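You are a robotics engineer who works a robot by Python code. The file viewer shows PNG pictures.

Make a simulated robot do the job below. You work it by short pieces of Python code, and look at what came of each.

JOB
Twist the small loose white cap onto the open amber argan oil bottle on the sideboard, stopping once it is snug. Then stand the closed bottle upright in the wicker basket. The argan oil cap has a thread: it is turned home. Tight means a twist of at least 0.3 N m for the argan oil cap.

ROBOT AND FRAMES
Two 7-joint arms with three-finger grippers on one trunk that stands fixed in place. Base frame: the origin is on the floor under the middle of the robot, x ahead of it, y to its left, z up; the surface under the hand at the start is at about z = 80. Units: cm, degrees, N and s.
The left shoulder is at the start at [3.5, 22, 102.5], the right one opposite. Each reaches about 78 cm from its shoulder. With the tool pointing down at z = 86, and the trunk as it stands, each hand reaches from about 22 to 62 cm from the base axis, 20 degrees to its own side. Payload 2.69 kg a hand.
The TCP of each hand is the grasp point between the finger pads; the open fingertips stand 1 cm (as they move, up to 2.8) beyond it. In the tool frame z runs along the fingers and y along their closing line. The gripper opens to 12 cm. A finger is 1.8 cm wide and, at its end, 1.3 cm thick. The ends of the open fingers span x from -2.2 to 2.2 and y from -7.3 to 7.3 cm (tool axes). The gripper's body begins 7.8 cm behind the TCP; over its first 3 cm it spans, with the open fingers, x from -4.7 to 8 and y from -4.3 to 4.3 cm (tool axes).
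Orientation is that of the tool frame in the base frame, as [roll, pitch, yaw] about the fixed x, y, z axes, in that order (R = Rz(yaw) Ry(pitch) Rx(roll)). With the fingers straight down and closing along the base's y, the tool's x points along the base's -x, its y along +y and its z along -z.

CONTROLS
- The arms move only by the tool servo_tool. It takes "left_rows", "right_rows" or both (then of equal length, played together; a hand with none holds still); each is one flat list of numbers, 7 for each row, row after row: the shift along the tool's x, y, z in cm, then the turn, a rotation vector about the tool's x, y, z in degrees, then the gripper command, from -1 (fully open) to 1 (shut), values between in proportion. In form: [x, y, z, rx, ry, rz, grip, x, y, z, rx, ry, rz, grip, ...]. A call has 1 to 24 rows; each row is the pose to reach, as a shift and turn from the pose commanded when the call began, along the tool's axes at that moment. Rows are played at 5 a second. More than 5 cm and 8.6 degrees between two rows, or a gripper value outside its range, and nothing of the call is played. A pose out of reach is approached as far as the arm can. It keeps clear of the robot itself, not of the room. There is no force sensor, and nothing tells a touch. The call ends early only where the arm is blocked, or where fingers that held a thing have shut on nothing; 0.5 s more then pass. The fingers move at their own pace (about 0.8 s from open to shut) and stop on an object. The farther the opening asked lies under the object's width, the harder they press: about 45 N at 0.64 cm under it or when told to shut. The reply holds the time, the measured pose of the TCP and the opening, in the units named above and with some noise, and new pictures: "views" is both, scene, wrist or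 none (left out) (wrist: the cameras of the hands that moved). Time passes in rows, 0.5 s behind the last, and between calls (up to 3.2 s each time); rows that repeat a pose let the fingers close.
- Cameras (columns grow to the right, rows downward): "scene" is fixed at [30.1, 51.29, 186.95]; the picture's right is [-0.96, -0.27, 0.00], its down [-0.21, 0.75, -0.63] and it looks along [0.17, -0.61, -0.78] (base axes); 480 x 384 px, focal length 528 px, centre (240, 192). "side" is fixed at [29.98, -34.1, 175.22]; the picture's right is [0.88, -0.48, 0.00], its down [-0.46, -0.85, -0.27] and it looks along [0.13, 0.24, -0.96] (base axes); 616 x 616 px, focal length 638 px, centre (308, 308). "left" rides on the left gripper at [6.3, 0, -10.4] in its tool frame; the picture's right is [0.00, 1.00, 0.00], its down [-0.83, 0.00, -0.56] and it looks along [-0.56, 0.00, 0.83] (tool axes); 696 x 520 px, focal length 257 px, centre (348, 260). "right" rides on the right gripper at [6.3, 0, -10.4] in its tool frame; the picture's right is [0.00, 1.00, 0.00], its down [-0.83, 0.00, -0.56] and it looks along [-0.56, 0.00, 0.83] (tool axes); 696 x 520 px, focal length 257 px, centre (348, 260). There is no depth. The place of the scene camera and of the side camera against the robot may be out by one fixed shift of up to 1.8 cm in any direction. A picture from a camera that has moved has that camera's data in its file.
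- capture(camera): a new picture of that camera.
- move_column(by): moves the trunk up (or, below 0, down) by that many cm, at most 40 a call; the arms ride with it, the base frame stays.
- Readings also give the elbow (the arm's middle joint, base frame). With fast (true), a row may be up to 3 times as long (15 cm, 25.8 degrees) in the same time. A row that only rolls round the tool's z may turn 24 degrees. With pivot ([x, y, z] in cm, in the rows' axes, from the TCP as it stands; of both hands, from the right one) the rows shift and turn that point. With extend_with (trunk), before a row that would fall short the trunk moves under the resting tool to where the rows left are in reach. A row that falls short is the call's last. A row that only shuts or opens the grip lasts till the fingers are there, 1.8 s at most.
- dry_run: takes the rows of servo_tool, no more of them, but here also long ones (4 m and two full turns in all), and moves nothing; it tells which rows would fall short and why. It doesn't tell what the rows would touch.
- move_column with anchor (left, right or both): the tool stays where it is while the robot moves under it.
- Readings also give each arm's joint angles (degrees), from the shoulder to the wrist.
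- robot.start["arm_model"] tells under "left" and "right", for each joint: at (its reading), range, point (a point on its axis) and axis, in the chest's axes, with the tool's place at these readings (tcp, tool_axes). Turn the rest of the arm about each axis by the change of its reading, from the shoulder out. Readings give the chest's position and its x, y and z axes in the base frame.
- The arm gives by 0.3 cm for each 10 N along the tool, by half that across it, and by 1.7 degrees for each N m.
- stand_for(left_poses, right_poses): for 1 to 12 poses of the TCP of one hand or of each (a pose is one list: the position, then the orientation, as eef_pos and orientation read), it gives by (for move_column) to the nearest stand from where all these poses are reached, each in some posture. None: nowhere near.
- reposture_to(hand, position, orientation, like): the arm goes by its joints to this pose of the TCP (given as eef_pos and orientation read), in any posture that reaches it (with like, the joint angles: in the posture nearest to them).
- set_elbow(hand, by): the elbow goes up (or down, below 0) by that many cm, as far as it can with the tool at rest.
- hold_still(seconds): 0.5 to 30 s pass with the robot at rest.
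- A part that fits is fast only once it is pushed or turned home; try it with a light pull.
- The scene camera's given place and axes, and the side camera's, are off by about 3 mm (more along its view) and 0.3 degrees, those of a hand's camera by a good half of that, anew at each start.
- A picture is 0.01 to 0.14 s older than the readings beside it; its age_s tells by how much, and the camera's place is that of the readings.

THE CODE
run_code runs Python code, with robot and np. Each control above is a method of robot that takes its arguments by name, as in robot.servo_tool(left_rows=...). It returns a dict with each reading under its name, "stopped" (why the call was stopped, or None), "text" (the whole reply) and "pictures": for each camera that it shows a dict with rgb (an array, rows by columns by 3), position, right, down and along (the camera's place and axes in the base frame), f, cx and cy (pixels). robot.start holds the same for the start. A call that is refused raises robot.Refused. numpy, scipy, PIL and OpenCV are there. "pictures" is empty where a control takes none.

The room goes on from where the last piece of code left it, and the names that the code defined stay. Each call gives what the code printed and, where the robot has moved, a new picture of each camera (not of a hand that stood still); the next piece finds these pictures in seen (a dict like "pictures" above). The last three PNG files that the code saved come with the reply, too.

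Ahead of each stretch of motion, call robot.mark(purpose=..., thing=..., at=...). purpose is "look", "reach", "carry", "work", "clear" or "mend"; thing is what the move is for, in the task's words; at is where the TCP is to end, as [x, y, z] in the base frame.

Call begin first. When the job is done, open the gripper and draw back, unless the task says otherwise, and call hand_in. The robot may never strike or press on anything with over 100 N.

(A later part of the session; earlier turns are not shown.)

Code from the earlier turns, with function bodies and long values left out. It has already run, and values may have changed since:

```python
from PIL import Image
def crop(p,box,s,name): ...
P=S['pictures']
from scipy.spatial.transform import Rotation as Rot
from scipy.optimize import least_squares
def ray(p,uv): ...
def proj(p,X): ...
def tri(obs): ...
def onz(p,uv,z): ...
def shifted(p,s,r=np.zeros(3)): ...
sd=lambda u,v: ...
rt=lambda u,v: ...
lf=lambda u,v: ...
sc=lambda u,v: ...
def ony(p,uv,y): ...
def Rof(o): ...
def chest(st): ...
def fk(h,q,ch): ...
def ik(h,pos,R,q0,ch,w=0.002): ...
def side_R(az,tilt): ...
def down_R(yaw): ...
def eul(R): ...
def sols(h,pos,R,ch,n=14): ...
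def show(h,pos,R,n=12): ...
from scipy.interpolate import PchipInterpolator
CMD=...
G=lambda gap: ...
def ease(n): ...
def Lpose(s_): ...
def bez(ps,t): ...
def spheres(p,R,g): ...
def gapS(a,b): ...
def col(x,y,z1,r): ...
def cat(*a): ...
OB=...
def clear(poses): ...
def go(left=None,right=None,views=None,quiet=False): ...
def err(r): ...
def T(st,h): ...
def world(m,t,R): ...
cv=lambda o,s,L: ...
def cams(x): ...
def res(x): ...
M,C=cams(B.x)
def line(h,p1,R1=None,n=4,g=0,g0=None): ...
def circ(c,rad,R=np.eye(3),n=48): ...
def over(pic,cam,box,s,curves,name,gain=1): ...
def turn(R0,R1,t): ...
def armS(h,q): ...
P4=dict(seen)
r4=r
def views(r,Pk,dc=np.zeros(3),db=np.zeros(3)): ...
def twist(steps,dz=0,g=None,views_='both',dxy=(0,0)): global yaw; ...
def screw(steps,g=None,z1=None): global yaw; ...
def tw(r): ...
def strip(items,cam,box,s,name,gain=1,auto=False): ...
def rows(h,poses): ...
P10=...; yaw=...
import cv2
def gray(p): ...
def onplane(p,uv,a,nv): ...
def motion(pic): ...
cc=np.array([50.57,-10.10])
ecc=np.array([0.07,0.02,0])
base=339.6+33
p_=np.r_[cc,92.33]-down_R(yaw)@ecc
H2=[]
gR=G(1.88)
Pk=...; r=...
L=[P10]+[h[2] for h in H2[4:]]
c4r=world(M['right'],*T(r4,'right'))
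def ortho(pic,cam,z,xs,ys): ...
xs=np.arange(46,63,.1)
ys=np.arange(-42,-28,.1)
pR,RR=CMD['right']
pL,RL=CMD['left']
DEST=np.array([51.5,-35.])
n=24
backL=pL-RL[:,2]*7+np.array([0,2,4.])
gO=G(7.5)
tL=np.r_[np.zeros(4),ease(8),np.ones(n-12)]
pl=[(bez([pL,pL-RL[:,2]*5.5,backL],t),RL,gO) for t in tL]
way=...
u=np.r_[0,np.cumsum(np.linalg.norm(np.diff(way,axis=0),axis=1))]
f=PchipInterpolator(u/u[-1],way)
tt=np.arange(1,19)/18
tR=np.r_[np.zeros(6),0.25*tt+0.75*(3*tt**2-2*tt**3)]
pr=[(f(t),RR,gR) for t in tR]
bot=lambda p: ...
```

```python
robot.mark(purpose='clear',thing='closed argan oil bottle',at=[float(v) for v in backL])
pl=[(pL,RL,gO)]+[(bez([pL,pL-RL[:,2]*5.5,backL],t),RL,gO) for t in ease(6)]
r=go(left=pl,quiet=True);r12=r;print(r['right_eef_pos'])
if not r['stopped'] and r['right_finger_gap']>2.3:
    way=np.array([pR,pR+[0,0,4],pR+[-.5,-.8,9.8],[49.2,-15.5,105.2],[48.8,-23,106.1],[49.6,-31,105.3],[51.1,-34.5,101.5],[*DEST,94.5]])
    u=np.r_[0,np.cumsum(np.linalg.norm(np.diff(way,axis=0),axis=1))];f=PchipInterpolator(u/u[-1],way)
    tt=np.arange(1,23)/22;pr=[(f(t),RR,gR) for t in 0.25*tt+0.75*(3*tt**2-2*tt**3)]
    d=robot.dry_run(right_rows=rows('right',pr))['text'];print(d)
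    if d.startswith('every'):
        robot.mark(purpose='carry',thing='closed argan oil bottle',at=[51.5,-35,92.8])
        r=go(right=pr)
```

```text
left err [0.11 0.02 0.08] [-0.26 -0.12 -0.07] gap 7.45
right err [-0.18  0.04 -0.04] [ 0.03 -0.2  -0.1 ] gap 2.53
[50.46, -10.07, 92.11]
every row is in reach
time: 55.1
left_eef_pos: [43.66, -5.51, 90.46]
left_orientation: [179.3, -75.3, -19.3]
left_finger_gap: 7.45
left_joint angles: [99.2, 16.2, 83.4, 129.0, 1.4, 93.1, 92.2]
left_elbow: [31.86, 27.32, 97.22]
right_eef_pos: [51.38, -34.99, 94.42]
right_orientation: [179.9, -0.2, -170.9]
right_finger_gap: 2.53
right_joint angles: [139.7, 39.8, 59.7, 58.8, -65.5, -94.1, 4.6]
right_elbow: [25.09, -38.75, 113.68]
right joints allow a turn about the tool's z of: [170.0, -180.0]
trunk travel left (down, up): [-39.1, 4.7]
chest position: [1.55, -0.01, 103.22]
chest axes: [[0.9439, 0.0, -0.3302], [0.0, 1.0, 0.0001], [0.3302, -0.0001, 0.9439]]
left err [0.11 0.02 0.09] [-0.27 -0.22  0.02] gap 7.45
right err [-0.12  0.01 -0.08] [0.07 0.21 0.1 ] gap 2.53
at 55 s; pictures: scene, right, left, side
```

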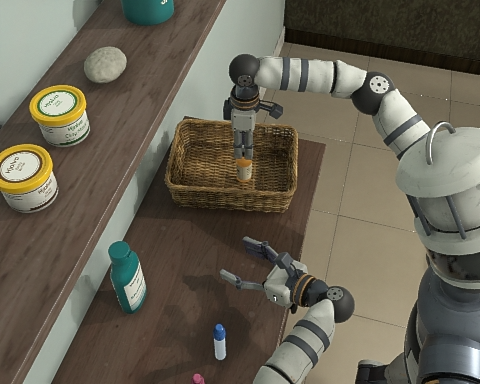

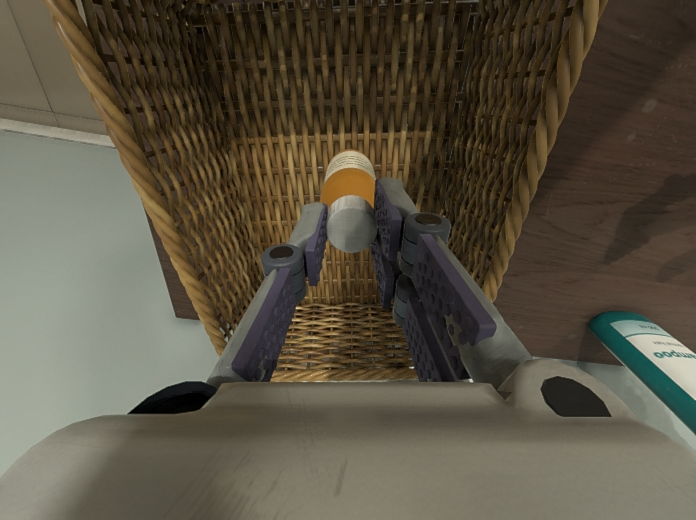

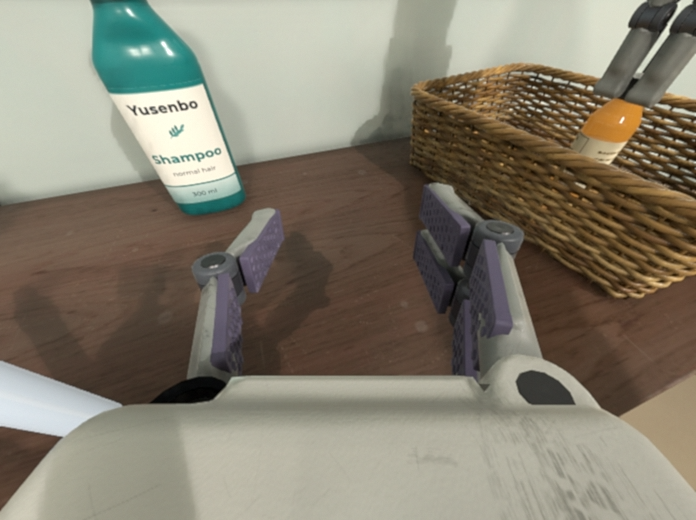

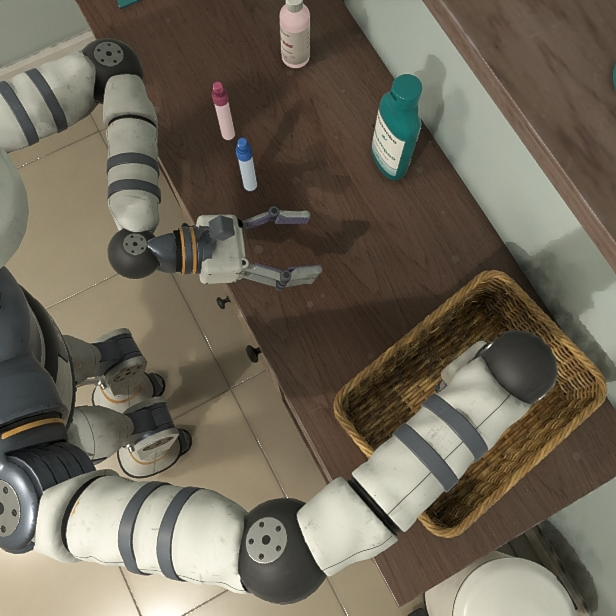

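```python
P13=dict(seen);r13=r
robot.mark(purpose='carry',thing='closed argan oil bottle',at=[51.5,-35,92.5])
r=go(right=[(np.r_[DEST,z],RR,gR) for z in(94.0,93.5,93.1,92.75,92.5)],views='wrist')
P14=r['pictures'];r14=r
def motionR(picA,rA,picB):
    tA,RA=T(rA,'right');cA=world(M['right'],tA,RA);gA=gray(picA)
    m=np.zeros(gA.shape,np.uint8)
    for poly in([(230,30),(450,30),(440,125),(245,125)],[(250,145),(305,145),(295,192),(258,200)],[(328,265),(364,265),(364,295),(328,295)]):cv2.fillPoly(m,[np.array(poly)],255)
    f0=cv2.goodFeaturesToTrack(gA,120,.05,6,mask=m).reshape(-1,2);Xs=np.array([onz(cA,u+.5,80.5) for u in f0])
    guess=(proj(world(M['right'],tA+CMD['right'][0]-[*DEST,94.5],RA),Xs)-.5).astype(np.float32)
    f1,st,_=cv2.calcOpticalFlowPyrLK(gA,gray(picB),f0,guess,winSize=(15,15),maxLevel=0,flags=cv2.OPTFLOW_USE_INITIAL_FLOW);ok=st.ravel()>0
    s=least_squares(lambda x:(proj(world(M['right'],tA+x[:3],Rot.from_rotvec(np.radians(x[3:])).as_matrix()@RA),Xs[ok])-f1[ok]-.5).ravel(),np.zeros(6),loss='soft_l1',f_scale=.2)
    return s.x,np.median(np.abs(s.fun))
print(motionR(P13['right'],r13,P14['right']))
```

```text
time: 56.5
left_eef_pos: [43.57, -5.56, 90.32]
left_orientation: [179.4, -75.4, -19.2]
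left_finger_gap: 7.45
left_joint angles: [99.1, 16.3, 83.3, 129.0, 1.3, 93.1, 92.2]
left_elbow: [31.86, 27.32, 97.22]
right_eef_pos: [51.39, -34.96, 92.94]
right_orientation: [-179.8, 0.2, -171.1]
right_finger_gap: 2.53
right_joint angles: [138.9, 40.9, 58.9, 61.4, -65.8, -91.5, 5.8]
right_elbow: [24.75, -39.25, 113.08]
right joints allow a turn about the tool's z of: [170.0, -180.0]
trunk travel left (down, up): [-39.1, 4.7]
chest position: [1.65, 0.04, 103.26]
chest axes: [[0.9444, -0.0001, -0.3289], [0.0, 1.0, -0.0003], [0.3289, 0.0003, 0.9444]]
left err [ 0.02 -0.03 -0.05] [-0.28 -0.33  0.22] gap 7.45
right err [-0.11  0.04  0.44] [-0.17 -0.23 -0.1 ] gap 2.53
(array([-0.05,  0.1 , -1.48, -0.2 , -0.32, -0.05]), np.float64(0.2460601121911452))
at 56 s; pictures: scene, right, side
```

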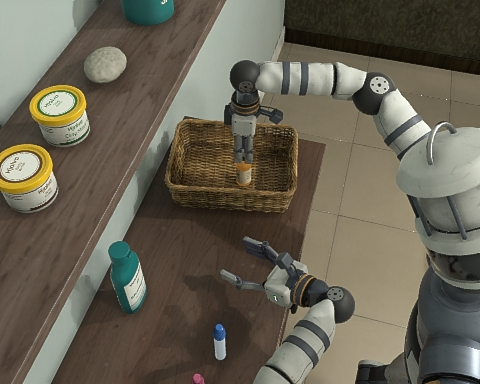

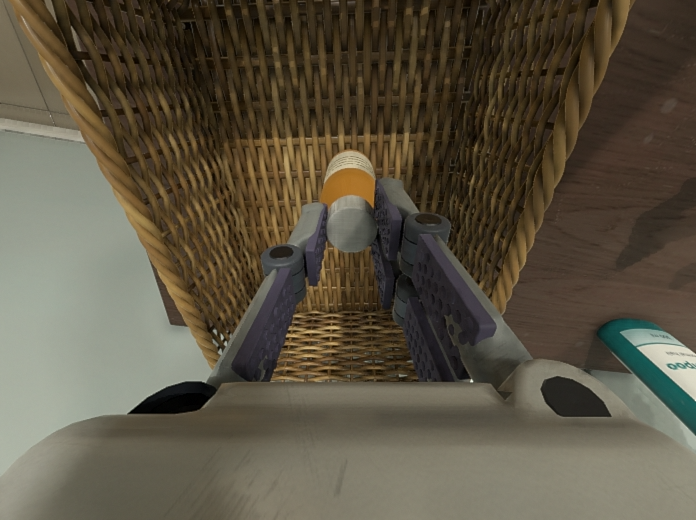

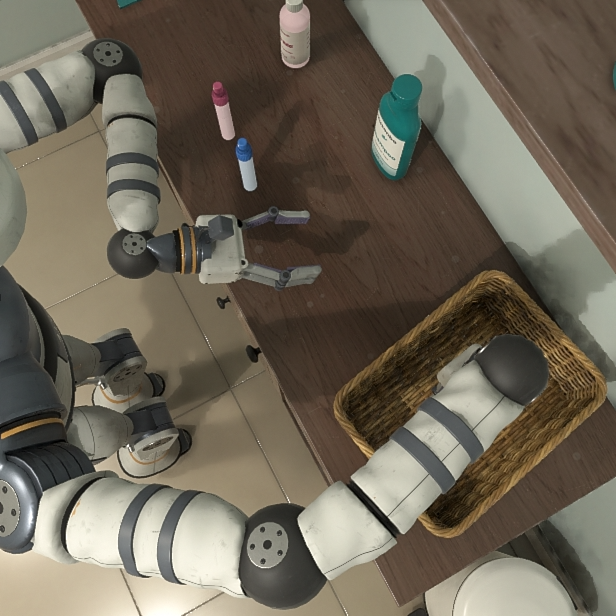

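```python
endR=np.array([44,-33,104.]);p0=np.r_[DEST,92.97]
ps=[(p0,RR,gR),(p0,RR,G(2.6)),(p0,RR,G(3.6)),(p0,RR,G(6))]+[(bez([p0,p0+[0,0,8],endR],t),RR,G(6+6*t)) for t in ease(8)]
d=robot.dry_run(right_rows=rows('right',ps))['text'];print(d,clear(ps))
if d.startswith('every'):
    robot.mark(purpose='clear',thing='closed argan oil bottle',at=[float(v) for v in endR])
    r=go(right=ps,views='both')
    Pf={c:robot.capture(camera=c)['pictures'][c] for c in('left','right','side','scene')}
    cL=world(M['left'],*T(r,'left'));b=[51.42,-35.]
    cur=[circ([*b,91.6],1.33),circ([*b,80.8],1.9)]
    over(Pf['left'],cL,(540,70,680,190),6,[],'a.png')
    over(Pf['scene'],C['scene'],(200,125,290,205),8,cur,'b.png')
    Image.fromarray(np.hstack([P['scene']['rgb'],Pf['scene']['rgb']]).astype(np.uint8)).save('c.png')
```

```text
every row is in reach {'blue': 36.1, 'pink': 45.5, 'shampoo': 31.7, 'basket': 5.1}
time: 59.9
left_eef_pos: [43.67, -5.61, 90.47]
left_orientation: [179.3, -75.3, -19.3]
left_finger_gap: 7.45
left_joint angles: [99.5, 16.2, 83.7, 129.3, 1.6, 93.3, 92.0]
left_elbow: [31.91, 27.55, 96.94]
right_eef_pos: [43.89, -33.06, 103.95]
right_orientation: [-180.0, 0.0, -170.9]
right_finger_gap: 12.01
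right_joint angles: [157.1, 46.1, 60.7, 75.1, -61.6, -105.1, 15.3]
right_elbow: [19.33, -41.41, 117.66]
right joints allow a turn about the tool's z of: [160.0, -190.0]
trunk travel left (down, up): [-39.1, 4.7]
chest position: [1.66, 0.01, 103.02]
chest axes: [[0.9423, 0.0, -0.3349], [0.0, 1.0, 0.0001], [0.3349, -0.0001, 0.9423]]
left err [ 0.12 -0.08  0.1 ] [-0.27 -0.22  0.02] gap 7.45
right err [-0.11 -0.06 -0.05] [-0.  -0.   0.1] gap 12.01
at 60 s; pictures: scene, right, side, a.png, b.png, c.png
```

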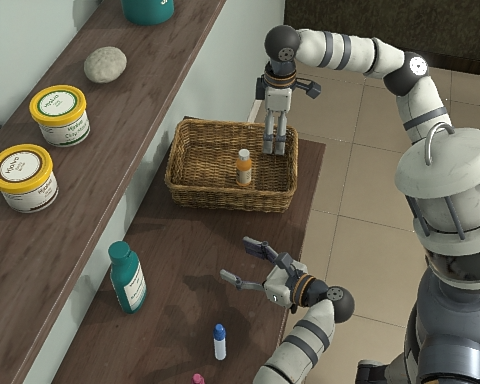

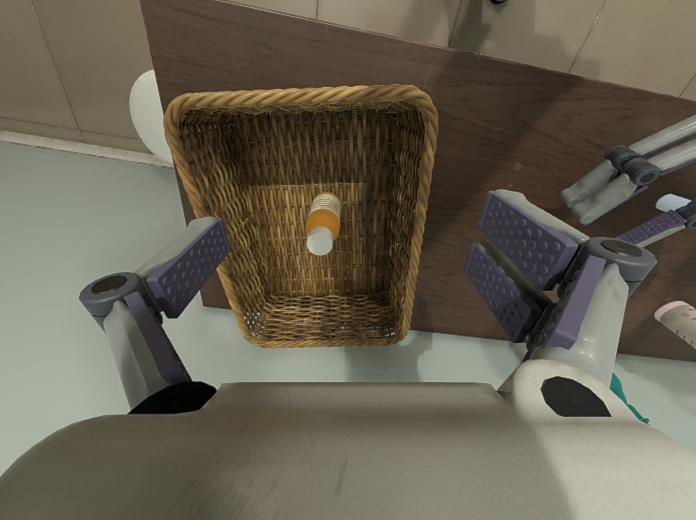

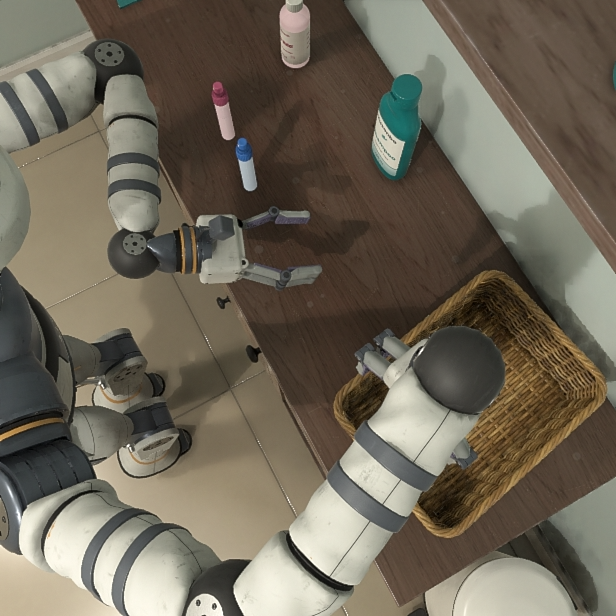

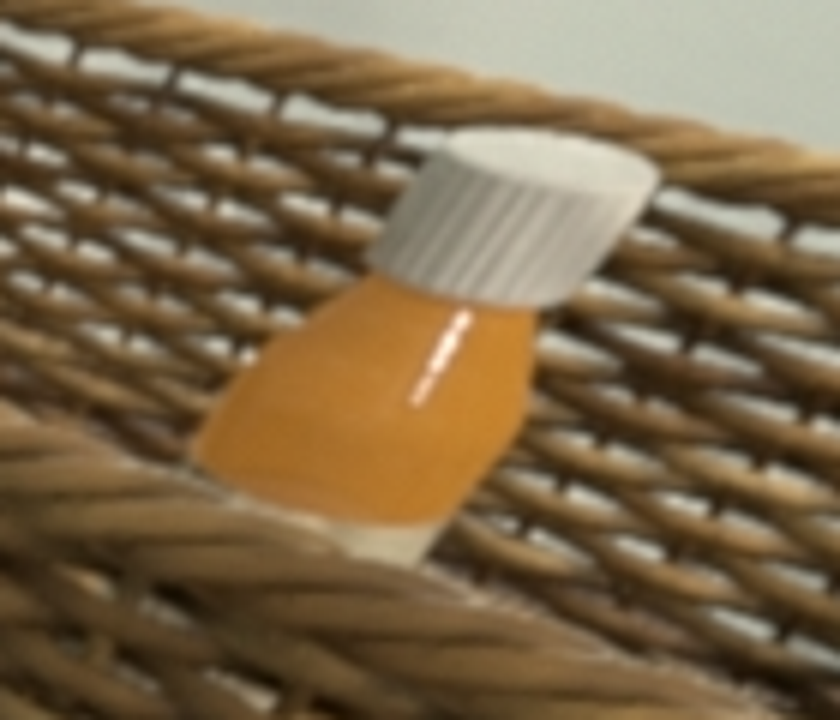

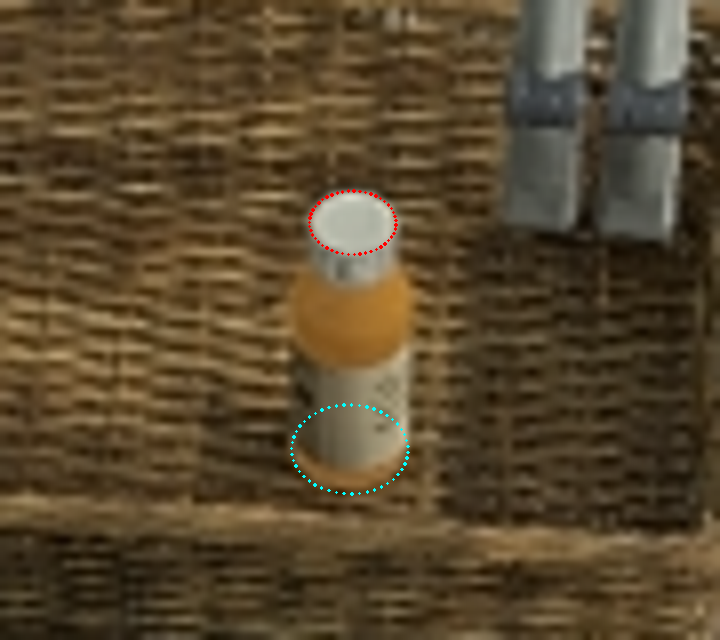

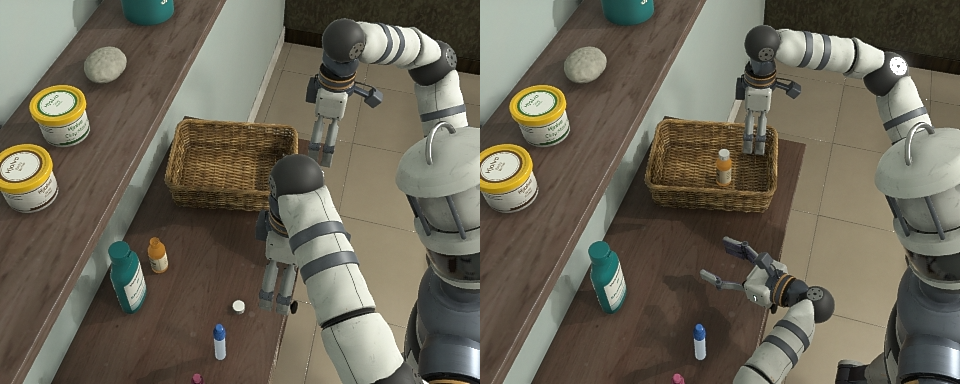

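Request:
hand_in()

```text
Handed in.
```

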